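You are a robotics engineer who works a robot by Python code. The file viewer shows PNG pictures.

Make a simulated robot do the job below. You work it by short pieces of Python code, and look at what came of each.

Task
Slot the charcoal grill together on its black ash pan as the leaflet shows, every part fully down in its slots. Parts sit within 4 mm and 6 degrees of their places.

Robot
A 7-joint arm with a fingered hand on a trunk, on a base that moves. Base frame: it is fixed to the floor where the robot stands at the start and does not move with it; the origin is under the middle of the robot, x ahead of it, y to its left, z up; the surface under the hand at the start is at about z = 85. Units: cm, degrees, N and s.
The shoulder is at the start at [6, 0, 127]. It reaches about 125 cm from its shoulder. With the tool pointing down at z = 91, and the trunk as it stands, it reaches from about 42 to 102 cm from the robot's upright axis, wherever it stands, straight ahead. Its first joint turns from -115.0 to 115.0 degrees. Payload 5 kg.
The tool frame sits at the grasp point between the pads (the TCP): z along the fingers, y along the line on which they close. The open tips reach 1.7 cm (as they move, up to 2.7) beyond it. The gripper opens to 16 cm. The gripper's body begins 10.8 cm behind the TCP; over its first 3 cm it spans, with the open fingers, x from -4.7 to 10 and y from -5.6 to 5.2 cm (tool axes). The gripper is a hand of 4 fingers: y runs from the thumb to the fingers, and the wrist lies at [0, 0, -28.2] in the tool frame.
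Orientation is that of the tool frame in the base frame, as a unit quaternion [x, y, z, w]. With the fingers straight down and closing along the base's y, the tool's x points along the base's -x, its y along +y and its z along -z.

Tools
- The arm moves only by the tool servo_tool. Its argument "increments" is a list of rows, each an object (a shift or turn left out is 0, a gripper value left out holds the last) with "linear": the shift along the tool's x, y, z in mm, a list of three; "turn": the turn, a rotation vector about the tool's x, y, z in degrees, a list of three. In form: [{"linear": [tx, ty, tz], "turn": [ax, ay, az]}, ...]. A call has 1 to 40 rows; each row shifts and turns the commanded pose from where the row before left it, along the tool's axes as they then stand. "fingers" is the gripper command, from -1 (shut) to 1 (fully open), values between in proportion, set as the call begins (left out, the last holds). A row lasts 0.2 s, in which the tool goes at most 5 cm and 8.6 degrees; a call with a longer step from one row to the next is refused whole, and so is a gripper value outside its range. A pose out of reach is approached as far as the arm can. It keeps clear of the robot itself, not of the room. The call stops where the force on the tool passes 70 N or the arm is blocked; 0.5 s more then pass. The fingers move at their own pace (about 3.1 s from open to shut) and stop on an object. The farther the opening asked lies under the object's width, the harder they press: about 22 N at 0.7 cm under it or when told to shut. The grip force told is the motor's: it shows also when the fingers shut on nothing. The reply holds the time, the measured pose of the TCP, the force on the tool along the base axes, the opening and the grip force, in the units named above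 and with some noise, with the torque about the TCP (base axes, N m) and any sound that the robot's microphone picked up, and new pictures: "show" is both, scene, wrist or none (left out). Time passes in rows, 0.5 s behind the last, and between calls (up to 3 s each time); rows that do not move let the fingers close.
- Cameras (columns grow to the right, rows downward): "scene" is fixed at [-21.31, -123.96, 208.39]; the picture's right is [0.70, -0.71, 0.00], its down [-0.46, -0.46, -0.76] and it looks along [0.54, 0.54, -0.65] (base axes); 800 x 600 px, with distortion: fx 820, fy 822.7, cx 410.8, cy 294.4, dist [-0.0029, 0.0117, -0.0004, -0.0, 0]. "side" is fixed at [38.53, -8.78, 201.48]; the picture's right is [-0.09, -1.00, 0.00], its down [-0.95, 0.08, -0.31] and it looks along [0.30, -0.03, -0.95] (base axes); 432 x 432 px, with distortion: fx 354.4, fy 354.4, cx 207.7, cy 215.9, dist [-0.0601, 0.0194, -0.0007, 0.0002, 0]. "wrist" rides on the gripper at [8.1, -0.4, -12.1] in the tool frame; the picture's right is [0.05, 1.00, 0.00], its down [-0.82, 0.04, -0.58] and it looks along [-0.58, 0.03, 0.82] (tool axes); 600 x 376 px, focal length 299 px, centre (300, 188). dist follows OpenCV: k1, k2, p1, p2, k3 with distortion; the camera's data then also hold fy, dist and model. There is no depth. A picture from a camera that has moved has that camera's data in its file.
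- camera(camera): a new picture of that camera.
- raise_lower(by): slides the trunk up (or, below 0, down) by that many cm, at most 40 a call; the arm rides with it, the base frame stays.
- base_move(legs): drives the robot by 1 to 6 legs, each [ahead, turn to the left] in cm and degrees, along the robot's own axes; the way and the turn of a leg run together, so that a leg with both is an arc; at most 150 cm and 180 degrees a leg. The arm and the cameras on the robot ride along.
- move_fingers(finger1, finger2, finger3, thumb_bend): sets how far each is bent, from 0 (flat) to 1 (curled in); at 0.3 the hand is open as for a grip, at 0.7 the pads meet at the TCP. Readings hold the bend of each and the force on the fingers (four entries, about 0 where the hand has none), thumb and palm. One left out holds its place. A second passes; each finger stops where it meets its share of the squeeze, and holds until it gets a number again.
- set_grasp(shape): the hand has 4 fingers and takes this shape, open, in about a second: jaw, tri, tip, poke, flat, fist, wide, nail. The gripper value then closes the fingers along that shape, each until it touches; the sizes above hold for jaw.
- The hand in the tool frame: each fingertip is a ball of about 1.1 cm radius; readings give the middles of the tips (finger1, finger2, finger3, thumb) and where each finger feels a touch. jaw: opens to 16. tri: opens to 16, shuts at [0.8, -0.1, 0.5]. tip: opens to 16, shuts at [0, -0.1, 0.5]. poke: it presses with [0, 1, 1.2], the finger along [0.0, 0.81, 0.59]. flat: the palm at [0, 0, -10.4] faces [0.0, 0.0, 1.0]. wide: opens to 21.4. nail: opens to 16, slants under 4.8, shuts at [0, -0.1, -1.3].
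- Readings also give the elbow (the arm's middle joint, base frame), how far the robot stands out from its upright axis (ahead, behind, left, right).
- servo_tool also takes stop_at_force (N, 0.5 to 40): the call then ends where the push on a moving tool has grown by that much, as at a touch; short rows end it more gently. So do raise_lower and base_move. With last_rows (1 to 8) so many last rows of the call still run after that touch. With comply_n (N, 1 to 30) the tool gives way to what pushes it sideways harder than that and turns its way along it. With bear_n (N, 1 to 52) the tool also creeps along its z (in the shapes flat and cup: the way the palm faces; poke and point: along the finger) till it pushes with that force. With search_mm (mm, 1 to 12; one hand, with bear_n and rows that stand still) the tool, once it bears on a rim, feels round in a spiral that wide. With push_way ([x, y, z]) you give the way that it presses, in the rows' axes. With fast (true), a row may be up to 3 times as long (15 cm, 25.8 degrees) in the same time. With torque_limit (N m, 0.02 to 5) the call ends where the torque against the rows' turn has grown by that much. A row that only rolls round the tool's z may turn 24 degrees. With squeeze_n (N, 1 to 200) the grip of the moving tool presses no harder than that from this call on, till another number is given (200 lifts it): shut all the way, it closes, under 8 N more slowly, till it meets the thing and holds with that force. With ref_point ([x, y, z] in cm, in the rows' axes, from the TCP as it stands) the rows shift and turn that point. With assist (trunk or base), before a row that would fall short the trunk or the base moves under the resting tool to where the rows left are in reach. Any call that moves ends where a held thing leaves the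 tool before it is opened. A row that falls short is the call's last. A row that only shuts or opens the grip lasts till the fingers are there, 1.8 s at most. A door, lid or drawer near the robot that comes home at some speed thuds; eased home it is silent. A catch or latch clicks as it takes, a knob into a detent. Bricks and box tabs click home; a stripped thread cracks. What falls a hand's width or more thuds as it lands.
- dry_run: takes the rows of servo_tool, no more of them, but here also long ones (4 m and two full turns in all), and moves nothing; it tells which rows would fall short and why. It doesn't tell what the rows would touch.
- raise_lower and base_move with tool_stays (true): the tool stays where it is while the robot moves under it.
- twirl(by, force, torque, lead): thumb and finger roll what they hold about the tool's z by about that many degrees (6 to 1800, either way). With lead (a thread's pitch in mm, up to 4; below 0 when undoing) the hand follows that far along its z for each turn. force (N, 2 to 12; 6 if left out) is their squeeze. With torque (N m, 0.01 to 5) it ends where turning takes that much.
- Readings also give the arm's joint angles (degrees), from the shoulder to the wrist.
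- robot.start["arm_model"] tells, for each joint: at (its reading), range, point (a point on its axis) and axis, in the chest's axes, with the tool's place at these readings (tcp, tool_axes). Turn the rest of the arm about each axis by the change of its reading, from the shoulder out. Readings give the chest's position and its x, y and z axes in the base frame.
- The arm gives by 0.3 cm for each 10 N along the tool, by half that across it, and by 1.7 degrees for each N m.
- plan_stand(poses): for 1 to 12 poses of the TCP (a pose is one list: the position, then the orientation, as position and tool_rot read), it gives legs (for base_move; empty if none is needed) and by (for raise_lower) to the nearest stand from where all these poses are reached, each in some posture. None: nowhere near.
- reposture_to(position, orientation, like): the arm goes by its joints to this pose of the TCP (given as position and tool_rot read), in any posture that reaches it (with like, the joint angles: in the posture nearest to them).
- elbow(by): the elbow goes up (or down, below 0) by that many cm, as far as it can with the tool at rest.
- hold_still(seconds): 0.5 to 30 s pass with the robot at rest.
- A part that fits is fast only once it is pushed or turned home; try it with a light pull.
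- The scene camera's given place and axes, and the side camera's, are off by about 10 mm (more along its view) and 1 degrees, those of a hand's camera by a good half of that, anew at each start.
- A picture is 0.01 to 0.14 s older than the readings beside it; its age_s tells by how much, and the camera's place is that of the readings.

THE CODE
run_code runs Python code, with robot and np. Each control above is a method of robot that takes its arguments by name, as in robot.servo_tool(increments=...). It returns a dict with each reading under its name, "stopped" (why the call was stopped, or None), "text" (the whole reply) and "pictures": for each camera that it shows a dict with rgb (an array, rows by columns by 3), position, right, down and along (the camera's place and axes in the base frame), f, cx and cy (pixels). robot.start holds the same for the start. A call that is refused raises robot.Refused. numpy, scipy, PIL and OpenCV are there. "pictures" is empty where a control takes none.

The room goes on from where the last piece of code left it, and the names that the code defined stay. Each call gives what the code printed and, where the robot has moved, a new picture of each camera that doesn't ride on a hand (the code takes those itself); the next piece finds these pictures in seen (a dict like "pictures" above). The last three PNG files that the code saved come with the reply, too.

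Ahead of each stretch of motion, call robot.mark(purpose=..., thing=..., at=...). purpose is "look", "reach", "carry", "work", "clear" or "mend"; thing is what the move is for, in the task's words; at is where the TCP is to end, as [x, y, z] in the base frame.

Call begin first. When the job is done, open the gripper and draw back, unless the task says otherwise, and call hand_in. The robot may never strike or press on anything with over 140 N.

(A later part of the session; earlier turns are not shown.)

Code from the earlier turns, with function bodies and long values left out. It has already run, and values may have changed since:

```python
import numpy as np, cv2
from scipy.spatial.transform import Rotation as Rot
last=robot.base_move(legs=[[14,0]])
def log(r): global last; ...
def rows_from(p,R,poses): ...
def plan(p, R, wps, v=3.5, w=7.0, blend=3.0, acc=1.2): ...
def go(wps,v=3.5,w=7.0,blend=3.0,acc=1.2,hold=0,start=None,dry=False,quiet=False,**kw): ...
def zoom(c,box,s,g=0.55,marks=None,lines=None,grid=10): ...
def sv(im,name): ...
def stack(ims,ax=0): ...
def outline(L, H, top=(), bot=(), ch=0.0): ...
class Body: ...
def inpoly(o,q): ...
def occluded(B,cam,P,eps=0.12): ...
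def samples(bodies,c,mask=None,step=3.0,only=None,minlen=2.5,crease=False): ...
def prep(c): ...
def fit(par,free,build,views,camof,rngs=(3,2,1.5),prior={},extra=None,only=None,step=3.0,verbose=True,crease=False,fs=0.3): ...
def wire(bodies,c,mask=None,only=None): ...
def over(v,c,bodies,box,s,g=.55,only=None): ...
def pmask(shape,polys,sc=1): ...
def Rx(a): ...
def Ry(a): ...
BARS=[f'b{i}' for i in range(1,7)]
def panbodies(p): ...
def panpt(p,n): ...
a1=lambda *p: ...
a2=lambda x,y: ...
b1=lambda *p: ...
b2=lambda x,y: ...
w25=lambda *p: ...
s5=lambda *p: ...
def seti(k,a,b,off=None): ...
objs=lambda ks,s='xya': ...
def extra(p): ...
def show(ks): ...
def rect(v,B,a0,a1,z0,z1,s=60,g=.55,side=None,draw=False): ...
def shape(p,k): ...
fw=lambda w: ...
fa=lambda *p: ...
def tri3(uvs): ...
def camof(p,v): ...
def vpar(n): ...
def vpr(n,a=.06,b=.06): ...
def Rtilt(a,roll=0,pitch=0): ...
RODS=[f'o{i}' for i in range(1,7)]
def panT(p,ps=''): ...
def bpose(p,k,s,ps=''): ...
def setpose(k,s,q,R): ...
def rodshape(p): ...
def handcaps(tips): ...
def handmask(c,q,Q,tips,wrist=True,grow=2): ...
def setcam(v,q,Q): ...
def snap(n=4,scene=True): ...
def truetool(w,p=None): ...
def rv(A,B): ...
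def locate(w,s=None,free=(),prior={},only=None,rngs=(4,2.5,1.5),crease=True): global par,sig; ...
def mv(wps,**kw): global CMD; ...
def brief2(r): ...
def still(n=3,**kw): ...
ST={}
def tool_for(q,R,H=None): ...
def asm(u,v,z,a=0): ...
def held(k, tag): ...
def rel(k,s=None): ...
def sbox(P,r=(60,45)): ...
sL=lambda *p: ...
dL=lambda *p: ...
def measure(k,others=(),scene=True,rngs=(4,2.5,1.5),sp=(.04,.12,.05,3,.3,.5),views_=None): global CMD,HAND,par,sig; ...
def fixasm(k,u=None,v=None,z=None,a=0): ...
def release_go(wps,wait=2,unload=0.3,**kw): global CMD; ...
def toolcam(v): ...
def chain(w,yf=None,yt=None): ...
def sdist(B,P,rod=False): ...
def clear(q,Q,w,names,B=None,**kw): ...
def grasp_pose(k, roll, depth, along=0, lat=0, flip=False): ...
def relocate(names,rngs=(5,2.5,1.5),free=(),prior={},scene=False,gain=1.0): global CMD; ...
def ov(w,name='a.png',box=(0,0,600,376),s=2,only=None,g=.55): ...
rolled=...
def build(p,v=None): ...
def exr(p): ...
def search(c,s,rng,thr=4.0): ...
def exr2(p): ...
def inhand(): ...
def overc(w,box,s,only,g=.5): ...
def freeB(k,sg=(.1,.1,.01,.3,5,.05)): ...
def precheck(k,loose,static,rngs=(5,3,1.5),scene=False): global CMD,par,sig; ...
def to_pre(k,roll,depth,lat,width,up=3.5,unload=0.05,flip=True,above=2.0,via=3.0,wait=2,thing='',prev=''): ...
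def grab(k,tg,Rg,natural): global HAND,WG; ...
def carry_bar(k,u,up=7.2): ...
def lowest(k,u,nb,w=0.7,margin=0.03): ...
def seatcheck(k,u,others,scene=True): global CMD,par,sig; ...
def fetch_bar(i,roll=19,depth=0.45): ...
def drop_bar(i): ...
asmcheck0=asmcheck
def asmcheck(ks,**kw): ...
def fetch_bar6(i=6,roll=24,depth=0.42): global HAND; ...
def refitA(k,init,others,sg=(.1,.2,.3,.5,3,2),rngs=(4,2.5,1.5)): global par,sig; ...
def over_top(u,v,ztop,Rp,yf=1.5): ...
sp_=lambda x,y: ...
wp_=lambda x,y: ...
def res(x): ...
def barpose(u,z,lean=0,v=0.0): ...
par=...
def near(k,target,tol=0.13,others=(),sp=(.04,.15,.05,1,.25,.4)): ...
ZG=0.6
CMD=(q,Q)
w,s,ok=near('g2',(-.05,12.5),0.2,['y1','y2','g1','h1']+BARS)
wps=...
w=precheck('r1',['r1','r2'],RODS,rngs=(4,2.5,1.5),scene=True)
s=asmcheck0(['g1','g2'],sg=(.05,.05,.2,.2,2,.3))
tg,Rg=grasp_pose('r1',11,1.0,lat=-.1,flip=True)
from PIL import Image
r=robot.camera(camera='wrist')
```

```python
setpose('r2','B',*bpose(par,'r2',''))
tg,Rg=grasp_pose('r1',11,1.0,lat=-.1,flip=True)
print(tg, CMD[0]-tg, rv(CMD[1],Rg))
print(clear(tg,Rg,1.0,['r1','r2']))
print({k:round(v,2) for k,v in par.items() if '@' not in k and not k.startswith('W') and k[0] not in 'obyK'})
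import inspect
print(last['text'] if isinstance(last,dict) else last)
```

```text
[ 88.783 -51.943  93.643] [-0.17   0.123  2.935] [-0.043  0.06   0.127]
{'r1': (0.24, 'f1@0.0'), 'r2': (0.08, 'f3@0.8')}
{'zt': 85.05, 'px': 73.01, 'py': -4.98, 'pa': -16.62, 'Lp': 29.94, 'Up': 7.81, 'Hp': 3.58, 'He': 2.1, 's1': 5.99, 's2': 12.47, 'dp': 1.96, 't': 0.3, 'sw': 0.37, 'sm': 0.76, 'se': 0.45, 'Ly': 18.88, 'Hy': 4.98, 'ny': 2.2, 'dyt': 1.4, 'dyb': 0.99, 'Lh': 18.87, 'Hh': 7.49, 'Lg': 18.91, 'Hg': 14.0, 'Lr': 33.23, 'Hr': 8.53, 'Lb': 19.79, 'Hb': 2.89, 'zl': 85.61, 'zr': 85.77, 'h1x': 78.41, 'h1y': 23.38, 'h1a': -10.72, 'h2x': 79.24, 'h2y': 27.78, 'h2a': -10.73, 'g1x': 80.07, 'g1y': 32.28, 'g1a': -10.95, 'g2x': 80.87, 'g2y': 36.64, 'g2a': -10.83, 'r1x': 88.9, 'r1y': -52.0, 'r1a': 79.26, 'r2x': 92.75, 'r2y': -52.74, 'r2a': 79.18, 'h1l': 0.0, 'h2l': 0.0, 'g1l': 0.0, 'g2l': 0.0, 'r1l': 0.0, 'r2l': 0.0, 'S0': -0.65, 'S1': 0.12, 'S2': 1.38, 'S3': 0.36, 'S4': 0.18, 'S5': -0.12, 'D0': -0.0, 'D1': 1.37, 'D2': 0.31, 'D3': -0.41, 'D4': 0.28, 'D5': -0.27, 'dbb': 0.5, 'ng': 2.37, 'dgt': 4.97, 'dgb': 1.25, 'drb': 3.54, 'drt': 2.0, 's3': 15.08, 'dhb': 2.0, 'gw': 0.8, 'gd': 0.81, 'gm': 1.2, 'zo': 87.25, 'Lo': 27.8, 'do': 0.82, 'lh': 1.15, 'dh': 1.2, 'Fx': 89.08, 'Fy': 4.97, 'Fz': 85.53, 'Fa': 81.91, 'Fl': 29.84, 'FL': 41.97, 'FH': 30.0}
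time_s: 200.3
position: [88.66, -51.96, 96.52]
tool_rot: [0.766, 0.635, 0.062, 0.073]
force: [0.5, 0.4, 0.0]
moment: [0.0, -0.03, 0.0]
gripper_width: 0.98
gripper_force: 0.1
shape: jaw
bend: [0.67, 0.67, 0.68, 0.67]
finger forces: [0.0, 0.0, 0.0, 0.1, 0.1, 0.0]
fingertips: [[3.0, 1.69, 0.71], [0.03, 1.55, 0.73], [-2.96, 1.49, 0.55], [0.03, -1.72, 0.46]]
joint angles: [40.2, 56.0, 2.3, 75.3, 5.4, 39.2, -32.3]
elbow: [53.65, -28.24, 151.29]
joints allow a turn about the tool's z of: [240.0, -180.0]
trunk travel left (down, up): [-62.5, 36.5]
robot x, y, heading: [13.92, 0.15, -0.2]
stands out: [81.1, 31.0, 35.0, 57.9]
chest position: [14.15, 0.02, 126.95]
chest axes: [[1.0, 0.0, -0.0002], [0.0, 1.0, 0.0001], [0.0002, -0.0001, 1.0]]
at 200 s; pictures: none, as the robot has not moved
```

```python
for lat in (-.1,-.17,-.03):
    tg,Rg=grasp_pose('r1',11,1.0,lat=lat,flip=True); print(lat,clear(tg,Rg,1.0,['r1','r2']))
best=max((-.1,-.17,-.03),key=lambda l:min(v[0] for v in clear(*grasp_pose('r1',11,1.0,lat=l,flip=True),1.0,['r1','r2']).values()))
tg,Rg=grasp_pose('r1',11,1.0,lat=best,flip=True)
robot.mark(purpose='reach',thing='first red side plate',at=[float(x) for x in tg])
r=mv([(np.r_[tg[:2],tg[2]+2.0],Rg),(tg,Rg)],v=1.0,stop_at_force=3)
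if not r['stopped']:
    r=still(2,fingers=-1)
    q0,R0=bpose(par,'r1',ST['r1']); HAND=rolled((CMD[1].T@(q0-CMD[0]),CMD[1].T@R0),10)
    print(r['text'])
    w,s=snap(); 
    Image.fromarray(robot.camera(camera='wrist')['pictures']['wrist']['rgb']).resize((1200,752)).save('/tmp/wr.png')
```

```text
-0.1 {'r1': (0.24, 'f1@0.0'), 'r2': (0.08, 'f3@0.8')}
-0.17 {'r1': (0.17, 'f1@0.0'), 'r2': (0.14, 'f3@0.8')}
-0.03 {'r1': (0.31, 'f1@0.0'), 'r2': (0.03, 'f2@0.8')}
t 201.9 pos [88.84, -52.19, 93.54] cmd [ 88.714 -51.93   93.643] F [-0.1, 0.6, -0.3] M [0.02, 0.0, -0.02] w 0.98 gf 0.1 ff [0.1, 0.0, 0.1, 0.1, 0.0, 0.0] tips [[1.69, 0.71], [1.55, 0.73], [1.49, 0.55], [-1.72, 0.46]] j7 -32.6 
t 203.5 pos [88.72, -52.29, 93.45] cmd [ 88.714 -51.93   93.643] F [-0.06, -0.12, 0.24] M [0.02, 0.01, 0.01] w 0.08 gf 21.6 ff [6.0, 6.0, 5.9, 0.0, 18.1, 0.1] tips [[0.89, 0.55], [0.95, 0.52], [0.92, 0.57], [-1.24, 0.35]] j7 -32.6 
    touch: [[3.07, 0.11, 0.42], [-0.02, 0.09, 0.52], [-3.05, 0.08, 0.42], [0.0, -0.2, 0.52]]
time_s: 203.5
position: [88.72, -52.29, 93.45]
tool_rot: [0.766, 0.635, 0.062, 0.073]
force: [0.1, -0.1, -0.8]
mean force: [-0.06, -0.12, 0.24]
moment: [0.02, 0.01, 0.01]
gripper_width: 0.08
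gripper_force: 21.6
shape: jaw
bend: [0.71, 0.71, 0.71, 0.69]
finger forces: [6.0, 6.0, 5.9, 0.0, 18.1, 0.1]
fingertips: [[2.98, 0.89, 0.55], [0.05, 0.95, 0.52], [-2.95, 0.92, 0.57], [0.03, -1.24, 0.35]]
touch: [[3.07, 0.11, 0.42], [-0.02, 0.09, 0.52], [-3.05, 0.08, 0.42], [0.0, -0.2, 0.52]]
joint angles: [40.3, 58.5, 2.4, 74.4, 5.4, 37.6, -32.6]
elbow: [54.45, -28.94, 149.26]
joints allow a turn about the tool's z of: [240.0, -170.0]
trunk travel left (down, up): [-62.5, 36.5]
robot x, y, heading: [13.92, 0.15, -0.2]
stands out: [80.7, 31.0, 35.0, 58.1]
chest position: [14.15, 0.01, 126.95]
chest axes: [[1.0, 0.0, -0.0002], [0.0, 1.0, 0.0003], [0.0002, -0.0003, 1.0]]
at 204 s; pictures: scene, side, wr.png
```

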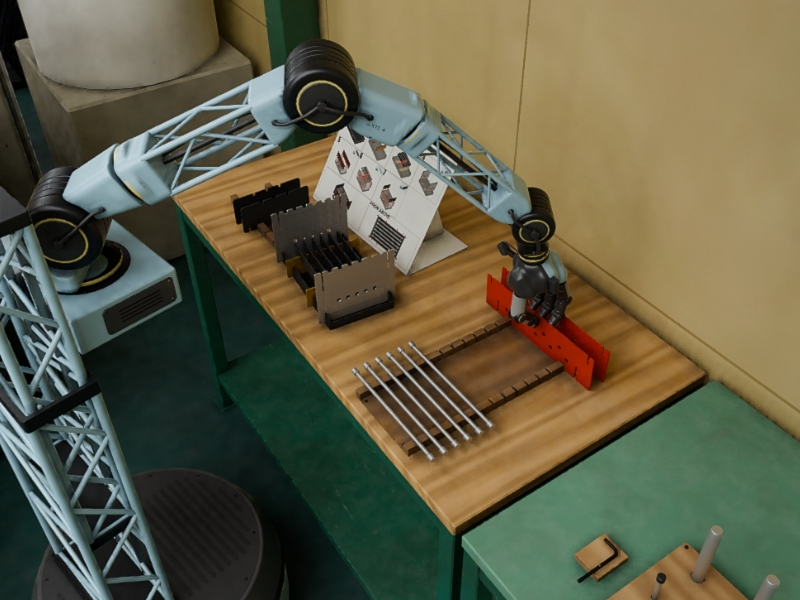

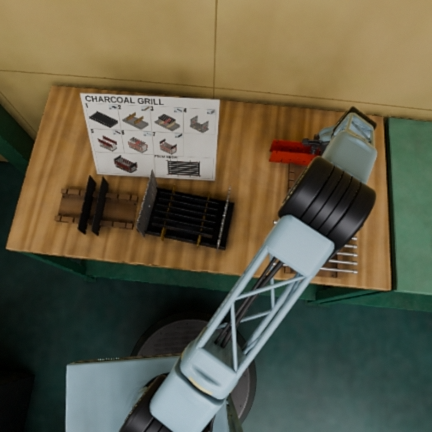

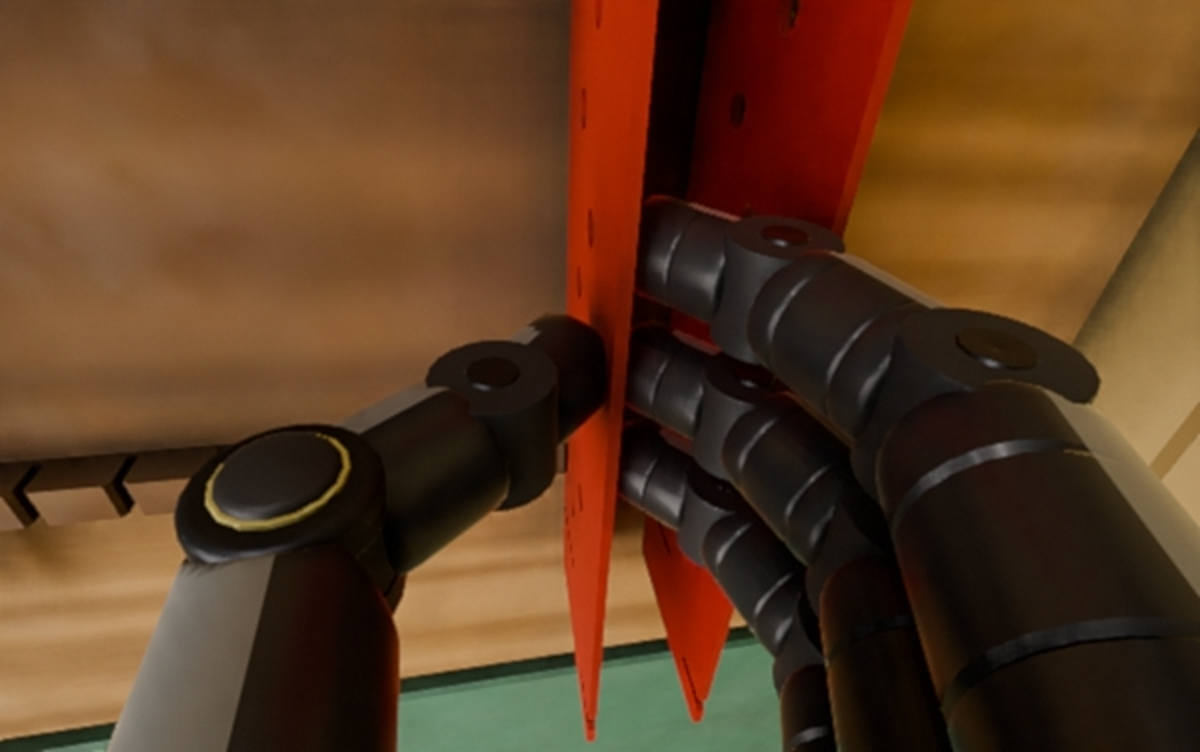

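```python
HAND=rolled(HAND,10.5)
qa,Ra=asm(7.82,0,14.6+1.3,90); pt,Rt=tool_for(qa,Ra)
print('target',pt,rv(Rt,CMD[1]))
p0,R0_=CMD
qm,Rm=asm(17,-26,14.6+3.0,92); pm,Rmm=tool_for(qm,Rm)
wps=[(p0+[0,0,11],R0_),(pm,Rmm),(pt+[0,0,1.2],Rt),(pt,Rt)]
robot.mark(purpose='carry',thing='first red side plate',at=[float(x) for x in tool_for(*asm(7.82,0,6.1,90))[0]])
r=mv([(p0+[0,0,2.6],R0_)],v=0.7,stop_at_force=14)
print(r['stopped'],r['gripper_width'],r['force'])
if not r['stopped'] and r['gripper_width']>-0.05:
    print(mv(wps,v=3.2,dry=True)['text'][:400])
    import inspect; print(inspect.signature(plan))
```

```text
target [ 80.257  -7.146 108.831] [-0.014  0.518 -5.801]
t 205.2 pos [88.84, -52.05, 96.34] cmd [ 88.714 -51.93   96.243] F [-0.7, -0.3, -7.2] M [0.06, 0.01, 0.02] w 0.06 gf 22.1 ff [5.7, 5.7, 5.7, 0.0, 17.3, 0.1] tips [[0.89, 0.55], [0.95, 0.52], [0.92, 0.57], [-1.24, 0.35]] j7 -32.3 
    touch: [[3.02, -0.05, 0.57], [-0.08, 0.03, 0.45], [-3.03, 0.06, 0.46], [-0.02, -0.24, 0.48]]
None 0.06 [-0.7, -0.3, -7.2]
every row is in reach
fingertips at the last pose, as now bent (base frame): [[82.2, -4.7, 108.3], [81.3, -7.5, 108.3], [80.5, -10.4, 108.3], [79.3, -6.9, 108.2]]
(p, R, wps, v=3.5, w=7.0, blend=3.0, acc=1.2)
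at 205 s; pictures: scene, side
```

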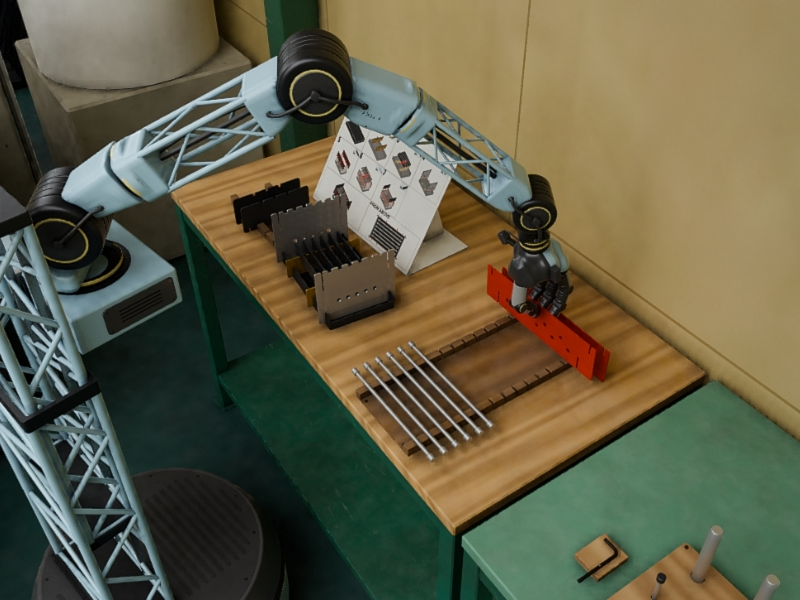

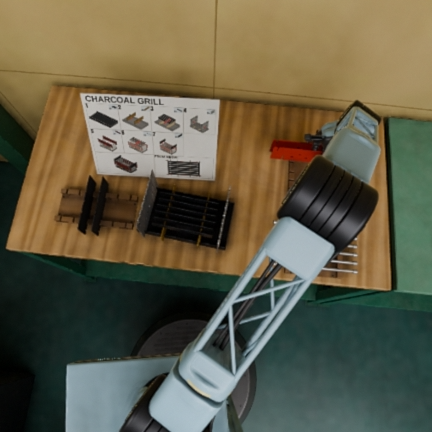

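```python
r=mv(wps,v=3.0,acc=0.9,blend=4)
w,s=measure('r1',['g1','g2'])
print(inhand())
ov(w,'/tmp/a.png',None,2,['r1','g1','g2']) if False else None
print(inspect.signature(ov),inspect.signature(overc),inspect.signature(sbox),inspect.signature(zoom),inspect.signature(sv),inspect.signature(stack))
```

```text
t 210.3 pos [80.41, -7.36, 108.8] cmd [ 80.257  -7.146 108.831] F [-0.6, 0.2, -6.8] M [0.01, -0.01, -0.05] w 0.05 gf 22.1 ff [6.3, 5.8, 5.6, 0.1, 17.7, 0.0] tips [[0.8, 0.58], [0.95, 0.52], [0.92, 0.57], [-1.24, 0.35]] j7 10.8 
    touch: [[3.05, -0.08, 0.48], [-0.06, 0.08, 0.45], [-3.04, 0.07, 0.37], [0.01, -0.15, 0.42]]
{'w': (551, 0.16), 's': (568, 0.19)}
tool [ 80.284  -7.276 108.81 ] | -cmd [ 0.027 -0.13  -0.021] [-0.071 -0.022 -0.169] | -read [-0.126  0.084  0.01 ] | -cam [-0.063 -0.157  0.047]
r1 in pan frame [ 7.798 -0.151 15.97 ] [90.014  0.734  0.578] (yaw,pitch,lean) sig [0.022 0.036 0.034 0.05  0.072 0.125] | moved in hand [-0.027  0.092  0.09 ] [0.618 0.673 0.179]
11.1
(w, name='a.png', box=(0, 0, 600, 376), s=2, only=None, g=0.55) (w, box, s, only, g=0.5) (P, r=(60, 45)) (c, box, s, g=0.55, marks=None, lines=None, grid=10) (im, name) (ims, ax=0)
at 210 s; pictures: scene, side
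```

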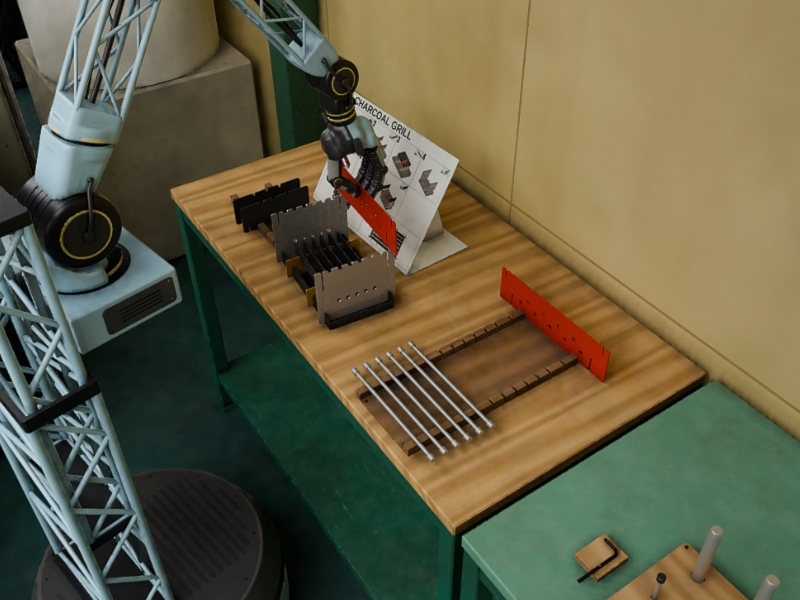

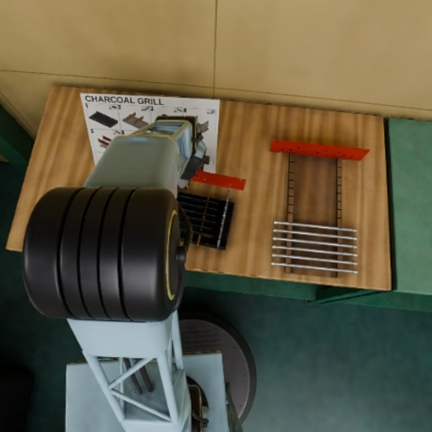

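```python
ov(w,'a.png',(0,0,600,376),2,['r1','g1','g2'])
ov(w,'b.png',(220,250,380,376),7,['r1','g1','g2'])
ov(s,'c.png',(260,150,420,340),6,['r1','g1','g2'])
print(rel('g1'),rel('g2'))
```

```text
(array([  0. , -12.5,   0.6]), array([0., 0., 0.])) (array([-0. , 12.5,  0.6]), array([0., 0., 0.]))
at 210 s; pictures: a.png, b.png, c.png
```

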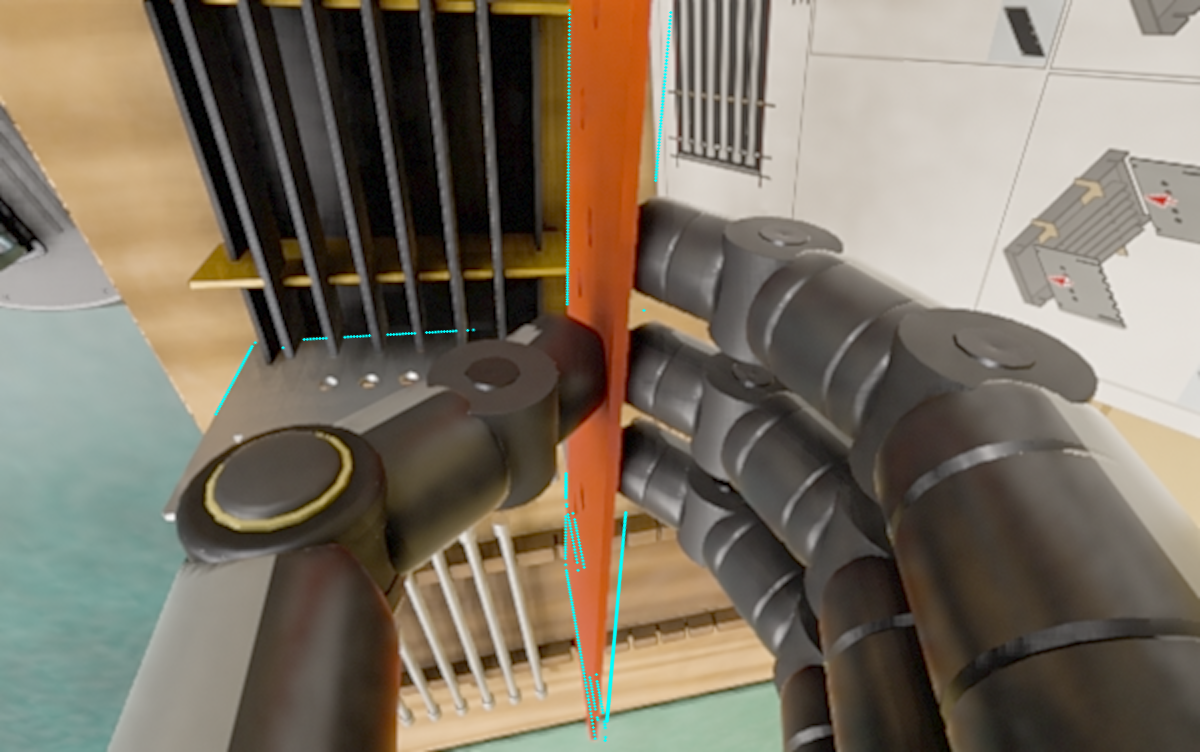

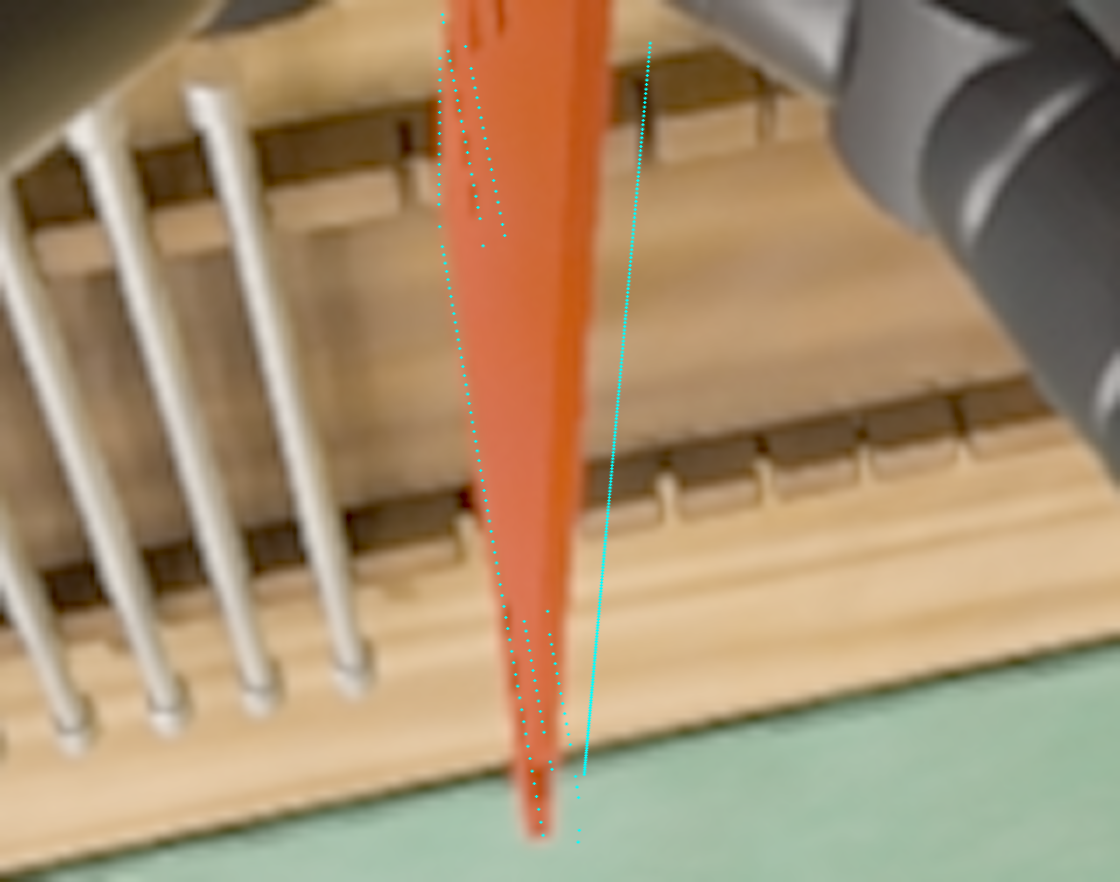

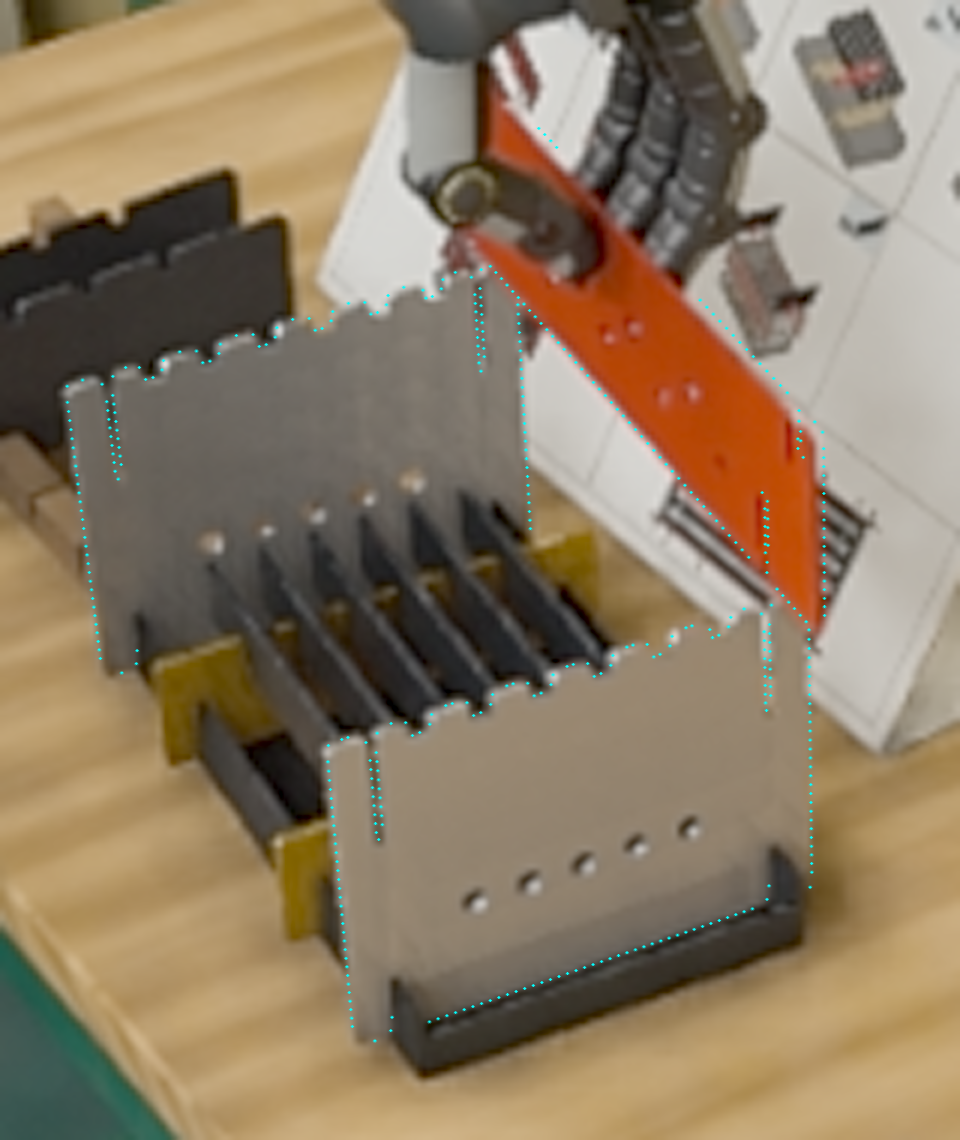

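```python
def centred(H,gp=np.array([0,-0.06,.48])):
    n=H[1][:,1]; return H[0]+n*(n@(gp-H[0])),H[1]
def aboutbottom(H,ang):
    # lean the plate about its own bottom edge
    return H[0],H[1]@Rx(ang)
n=HAND[1][:,1]; print('plane offset from pinch',n@(np.array([0,-.06,.48])-HAND[0]),n)
off=n@(np.array([0,-.06,.48])-HAND[0])
HAND=aboutbottom(HAND,-np.degrees(off/7.5)); n=HAND[1][:,1]; print(n@(np.array([0,-.06,.48])-HAND[0]),inhand())
held('r1',ST['r1'])
w,s=measure('r1',['g1','g2'],views_=(w,s),rngs=(3,2,1.3))
print(inhand())
ov(w,'a.png',(0,0,600,376),2,['r1','g1','g2'])
ov(w,'b.png',(220,250,380,376),7,['r1','g1','g2'])
ov(s,'c.png',(260,150,420,340),6,['r1','g1','g2'])
```

```text
plane offset from pinch 0.2189746825328522 [-0.003 -0.981 -0.193]
0.0055163704020938795 9.4
{'w': (684, 0.17), 's': (556, 0.17)}
tool [ 80.295  -7.247 108.824] | -cmd [ 0.038 -0.101 -0.008] [-0.111 -0.017 -0.152] | -read [-0.115  0.113  0.024] | -cam [-0.052 -0.129  0.06 ]
r1 in pan frame [ 7.812 -0.079 15.928] [90.187  0.28  -1.403] (yaw,pitch,lean) sig [0.021 0.036 0.033 0.048 0.066 0.124] | moved in hand [ 0.047 -0.01  -0.055] [-0.303 -0.496  0.146]
9.1
at 210 s; pictures: a.png, b.png, c.png
```

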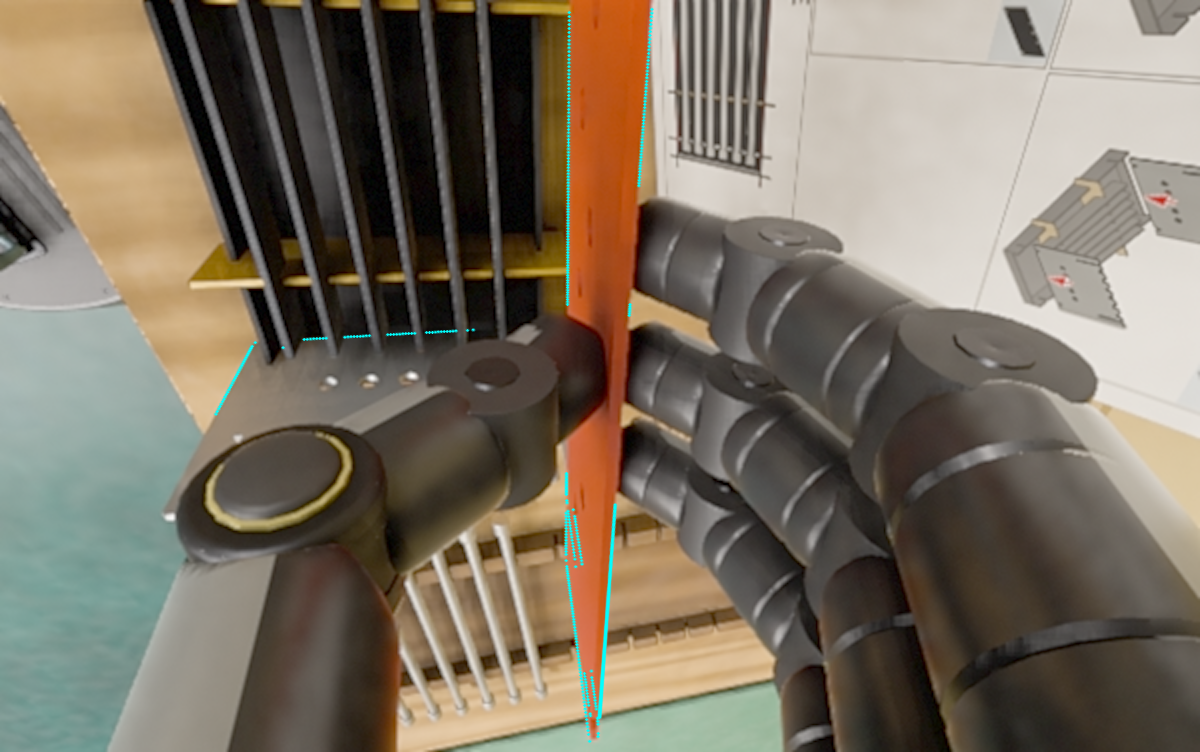

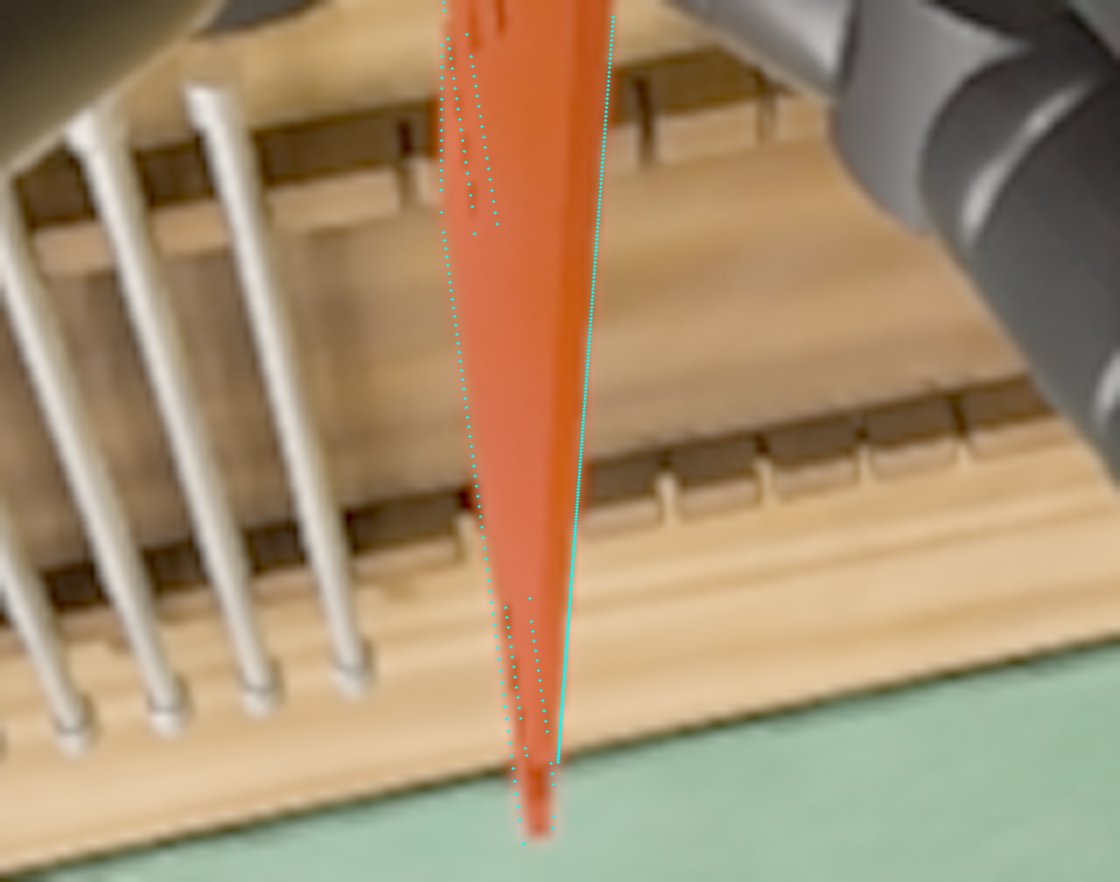

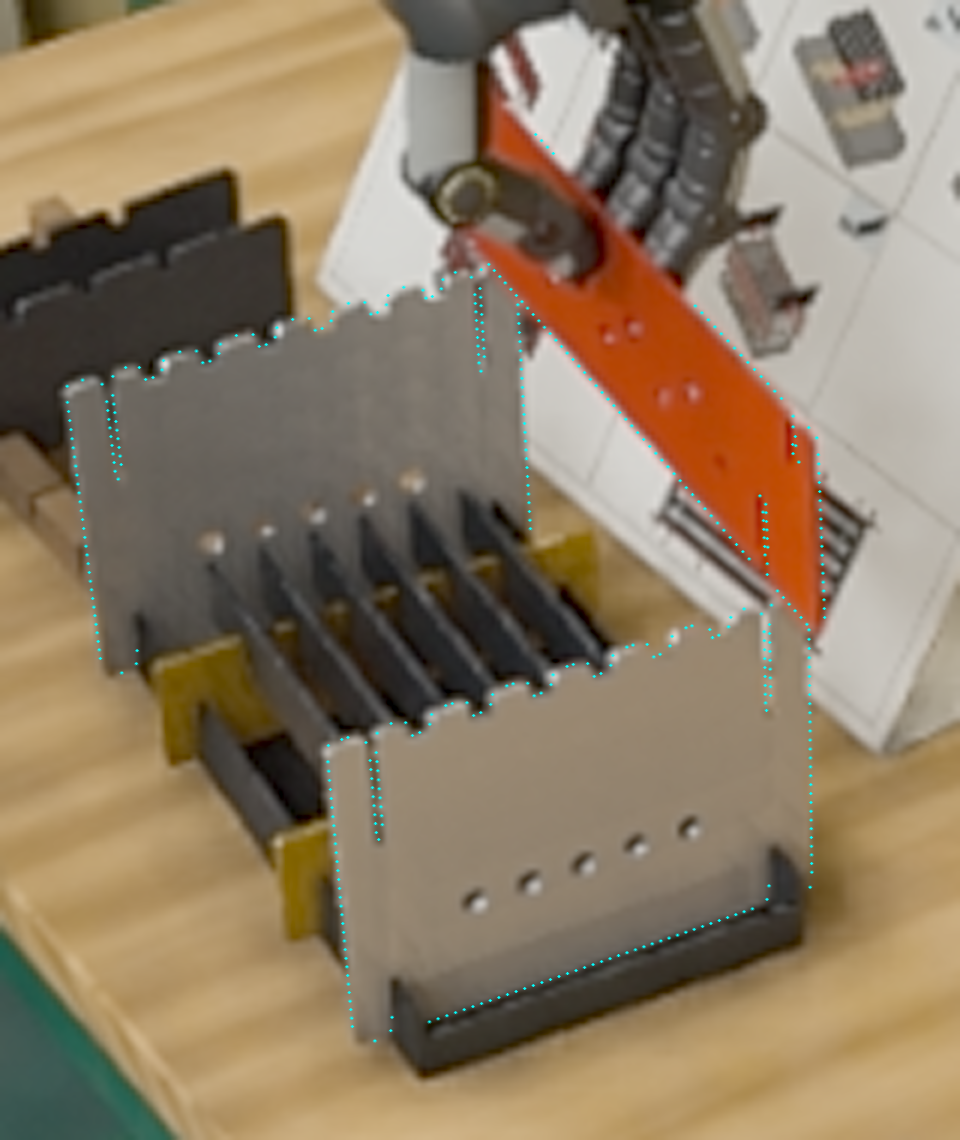

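```python
pt,Rt=tool_for(*asm(7.80,0,15.0,90))
r=mv([(pt,Rt)],v=0.8)
w,s,ok=near('r1',(7.80,0),0.13,['g1','g2'])
print(ok,inhand())
if ok:
    p1,R1=tool_for(*asm(7.80,0,13.4,90))
    r=mv([(p1,R1)],v=0.4,stop_at_force=5)
    print(r['stopped'],r['force'],r['moment'])
    w,s=measure('r1',['g1','g2'],sp=(.04,.15,.05,1,.25,.4),rngs=(3,2,1.3))
ov(w,'a.png',(0,0,600,376),2,['r1','g1','g2'])
ov(s,'c.png',(260,150,420,340),6,['r1','g1','g2'])
```

```text
t 211.8 pos [80.49, -7.32, 107.72] cmd [ 80.479  -7.259 107.898] F [-0.2, 0.2, -6.4] M [0.0, -0.01, 0.02] w 0.05 gf 22.7 ff [6.1, 5.7, 5.8, 0.0, 17.5, 0.0] tips [[0.8, 0.58], [0.95, 0.52], [0.92, 0.57], [-1.24, 0.35]] j7 9.7 
    touch: [[3.0, 0.04, 0.51], [-0.09, 0.13, 0.51], [-2.95, 0.09, 0.36], [0.01, -0.22, 0.54]]
{'w': (693, 0.15), 's': (552, 0.18)}
tool [ 80.46   -7.258 107.854] | -cmd [-0.019  0.    -0.044] [ 0.195 -0.136  0.096] | -read [-0.03   0.062  0.134] | -cam [-0.05  -0.063 -0.017]
r1 in pan frame [ 7.821 -0.004 14.941] [90.091 -0.184 -0.271] (yaw,pitch,lean) sig [0.017 0.033 0.031 0.043 0.059 0.119] | moved in hand [-0.03  -0.029 -0.016] [-0.196  0.042 -0.005]
True 8.9
t 213.0 pos [80.52, -7.3, 106.29] cmd [ 80.484  -7.235 106.313] F [0.8, -0.6, -6.7] M [0.02, 0.01, -0.01] w 0.05 gf 22.0 ff [6.1, 5.7, 5.8, 0.0, 17.5, 0.0] tips [[0.8, 0.58], [0.95, 0.52], [0.92, 0.57], [-1.24, 0.35]] j7 10.1 
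    touch: [[2.92, -0.07, 0.55], [0.02, 0.02, 0.45], [-2.99, 0.13, 0.42], [-0.02, -0.25, 0.47]]
None [0.8, -0.6, -6.7] [0.02, 0.01, -0.01]
{'w': (707, 0.15), 's': (534, 0.16)}
tool [ 80.515  -7.32  106.319] | -cmd [ 0.032 -0.085  0.006] [-0.232  0.019  0.069] | -read [-0.005 -0.02   0.029] | -cam [-0.006 -0.098  0.063]
r1 in pan frame [ 7.877 -0.103 13.433] [90.078  0.235 -0.208] (yaw,pitch,lean) sig [0.014 0.028 0.029 0.04  0.052 0.113] | moved in hand [ 0.    -0.016  0.027] [-0.16   0.007  0.009]
at 213 s; pictures: scene, side, a.png, c.png
```

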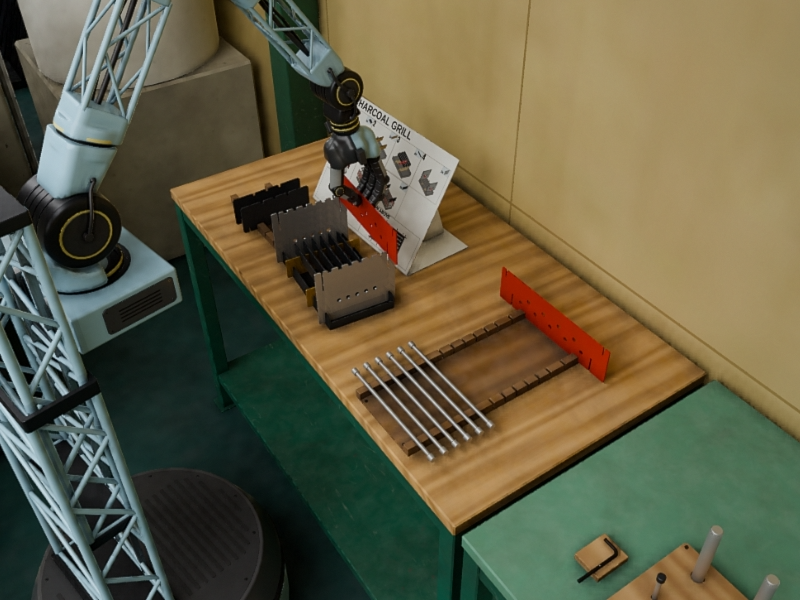

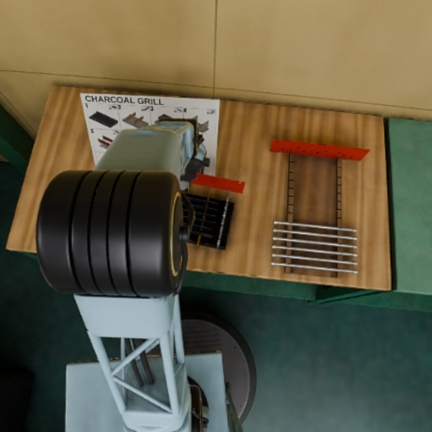

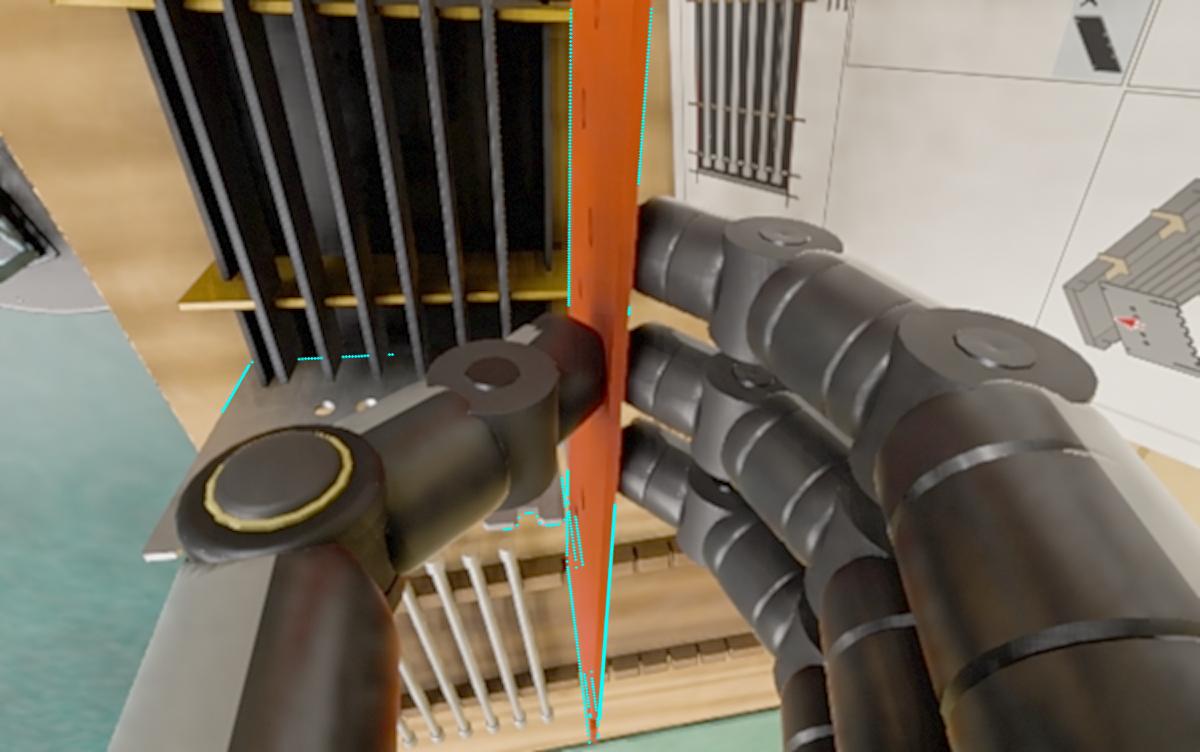

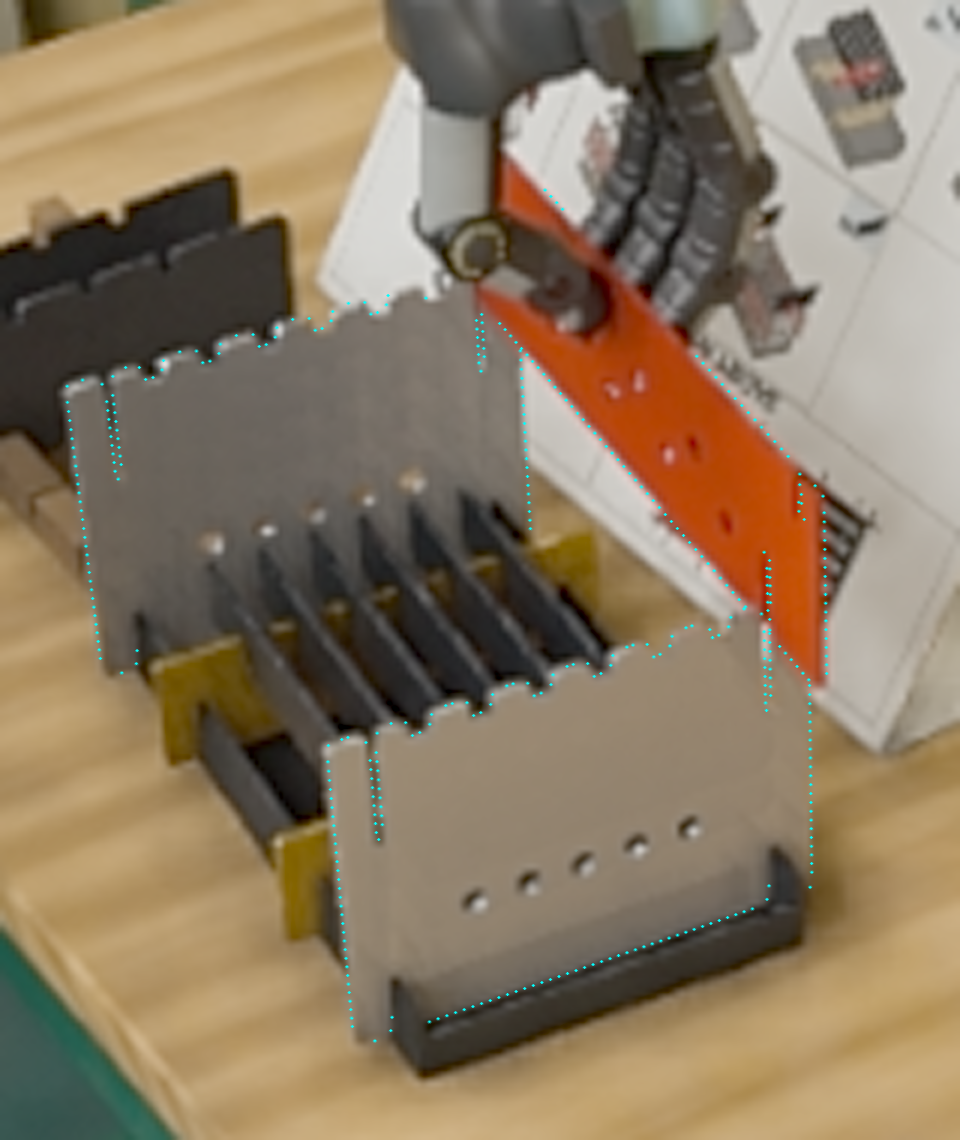

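```python
p1,R1=tool_for(*asm(7.80,0,12.4,90)); p2,R2=tool_for(*asm(7.80,0,5.7,90))
r=mv([(p1,R1),(p2,R2)],v=0.5,stop_at_force=10)
print(r['stopped'],r['force'],r['moment'])
w,s=measure('r1',['g1','g2'],sp=(.06,.15,.15,1,.5,.4),rngs=(3,2,1.3))
ov(w,'a.png',(0,0,600,376),2,['r1','g1','g2'])
ov(s,'c.png',(260,150,420,340),6,['r1','g1','g2'])
```

```text
t 217.0 pos [80.62, -7.23, 98.9] cmd [80.546 -7.218 98.947] F [-1.5, -0.9, -3.9] M [0.03, 0.02, -0.03] w 0.06 gf 22.2 ff [6.8, 5.7, 5.5, 0.1, 19.6, 0.0] tips [[0.8, 0.58], [0.95, 0.52], [0.92, 0.57], [-1.24, 0.35]] j7 9.9 STOP stopped in row 16: the force on the tool changed by as much as was asked; the commanded pose now lies on the row's line, as far along as the tool got
    touch: [[2.97, 0.03, 0.54], [0.01, 0.05, 0.5], [-3.0, 0.08, 0.39], [-0.04, -0.2, 0.45]]
stopped in row 16: the force on the tool changed by as much as was asked; the commanded pose now lies on the row's line, as far along as the tool got [-1.5, -0.9, -3.9] [0.03, 0.02, -0.03]
{'w': (636, 0.14), 's': (458, 0.17)}
tool [80.502 -7.299 98.944] | -cmd [-0.044 -0.081 -0.003] [ 0.164 -0.086 -0.033] | -read [-0.118 -0.069  0.044] | -cam [ 0.03  -0.092 -0.051]
r1 in pan frame [ 7.795 -0.06   6.168] [89.916 -0.193  0.086] (yaw,pitch,lean) sig [0.012 0.037 0.044 0.051 0.055 0.177] | moved in hand [-0.002  0.052  0.109] [ 0.205 -0.214 -0.057]
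at 217 s; pictures: scene, side, a.png, c.png
```

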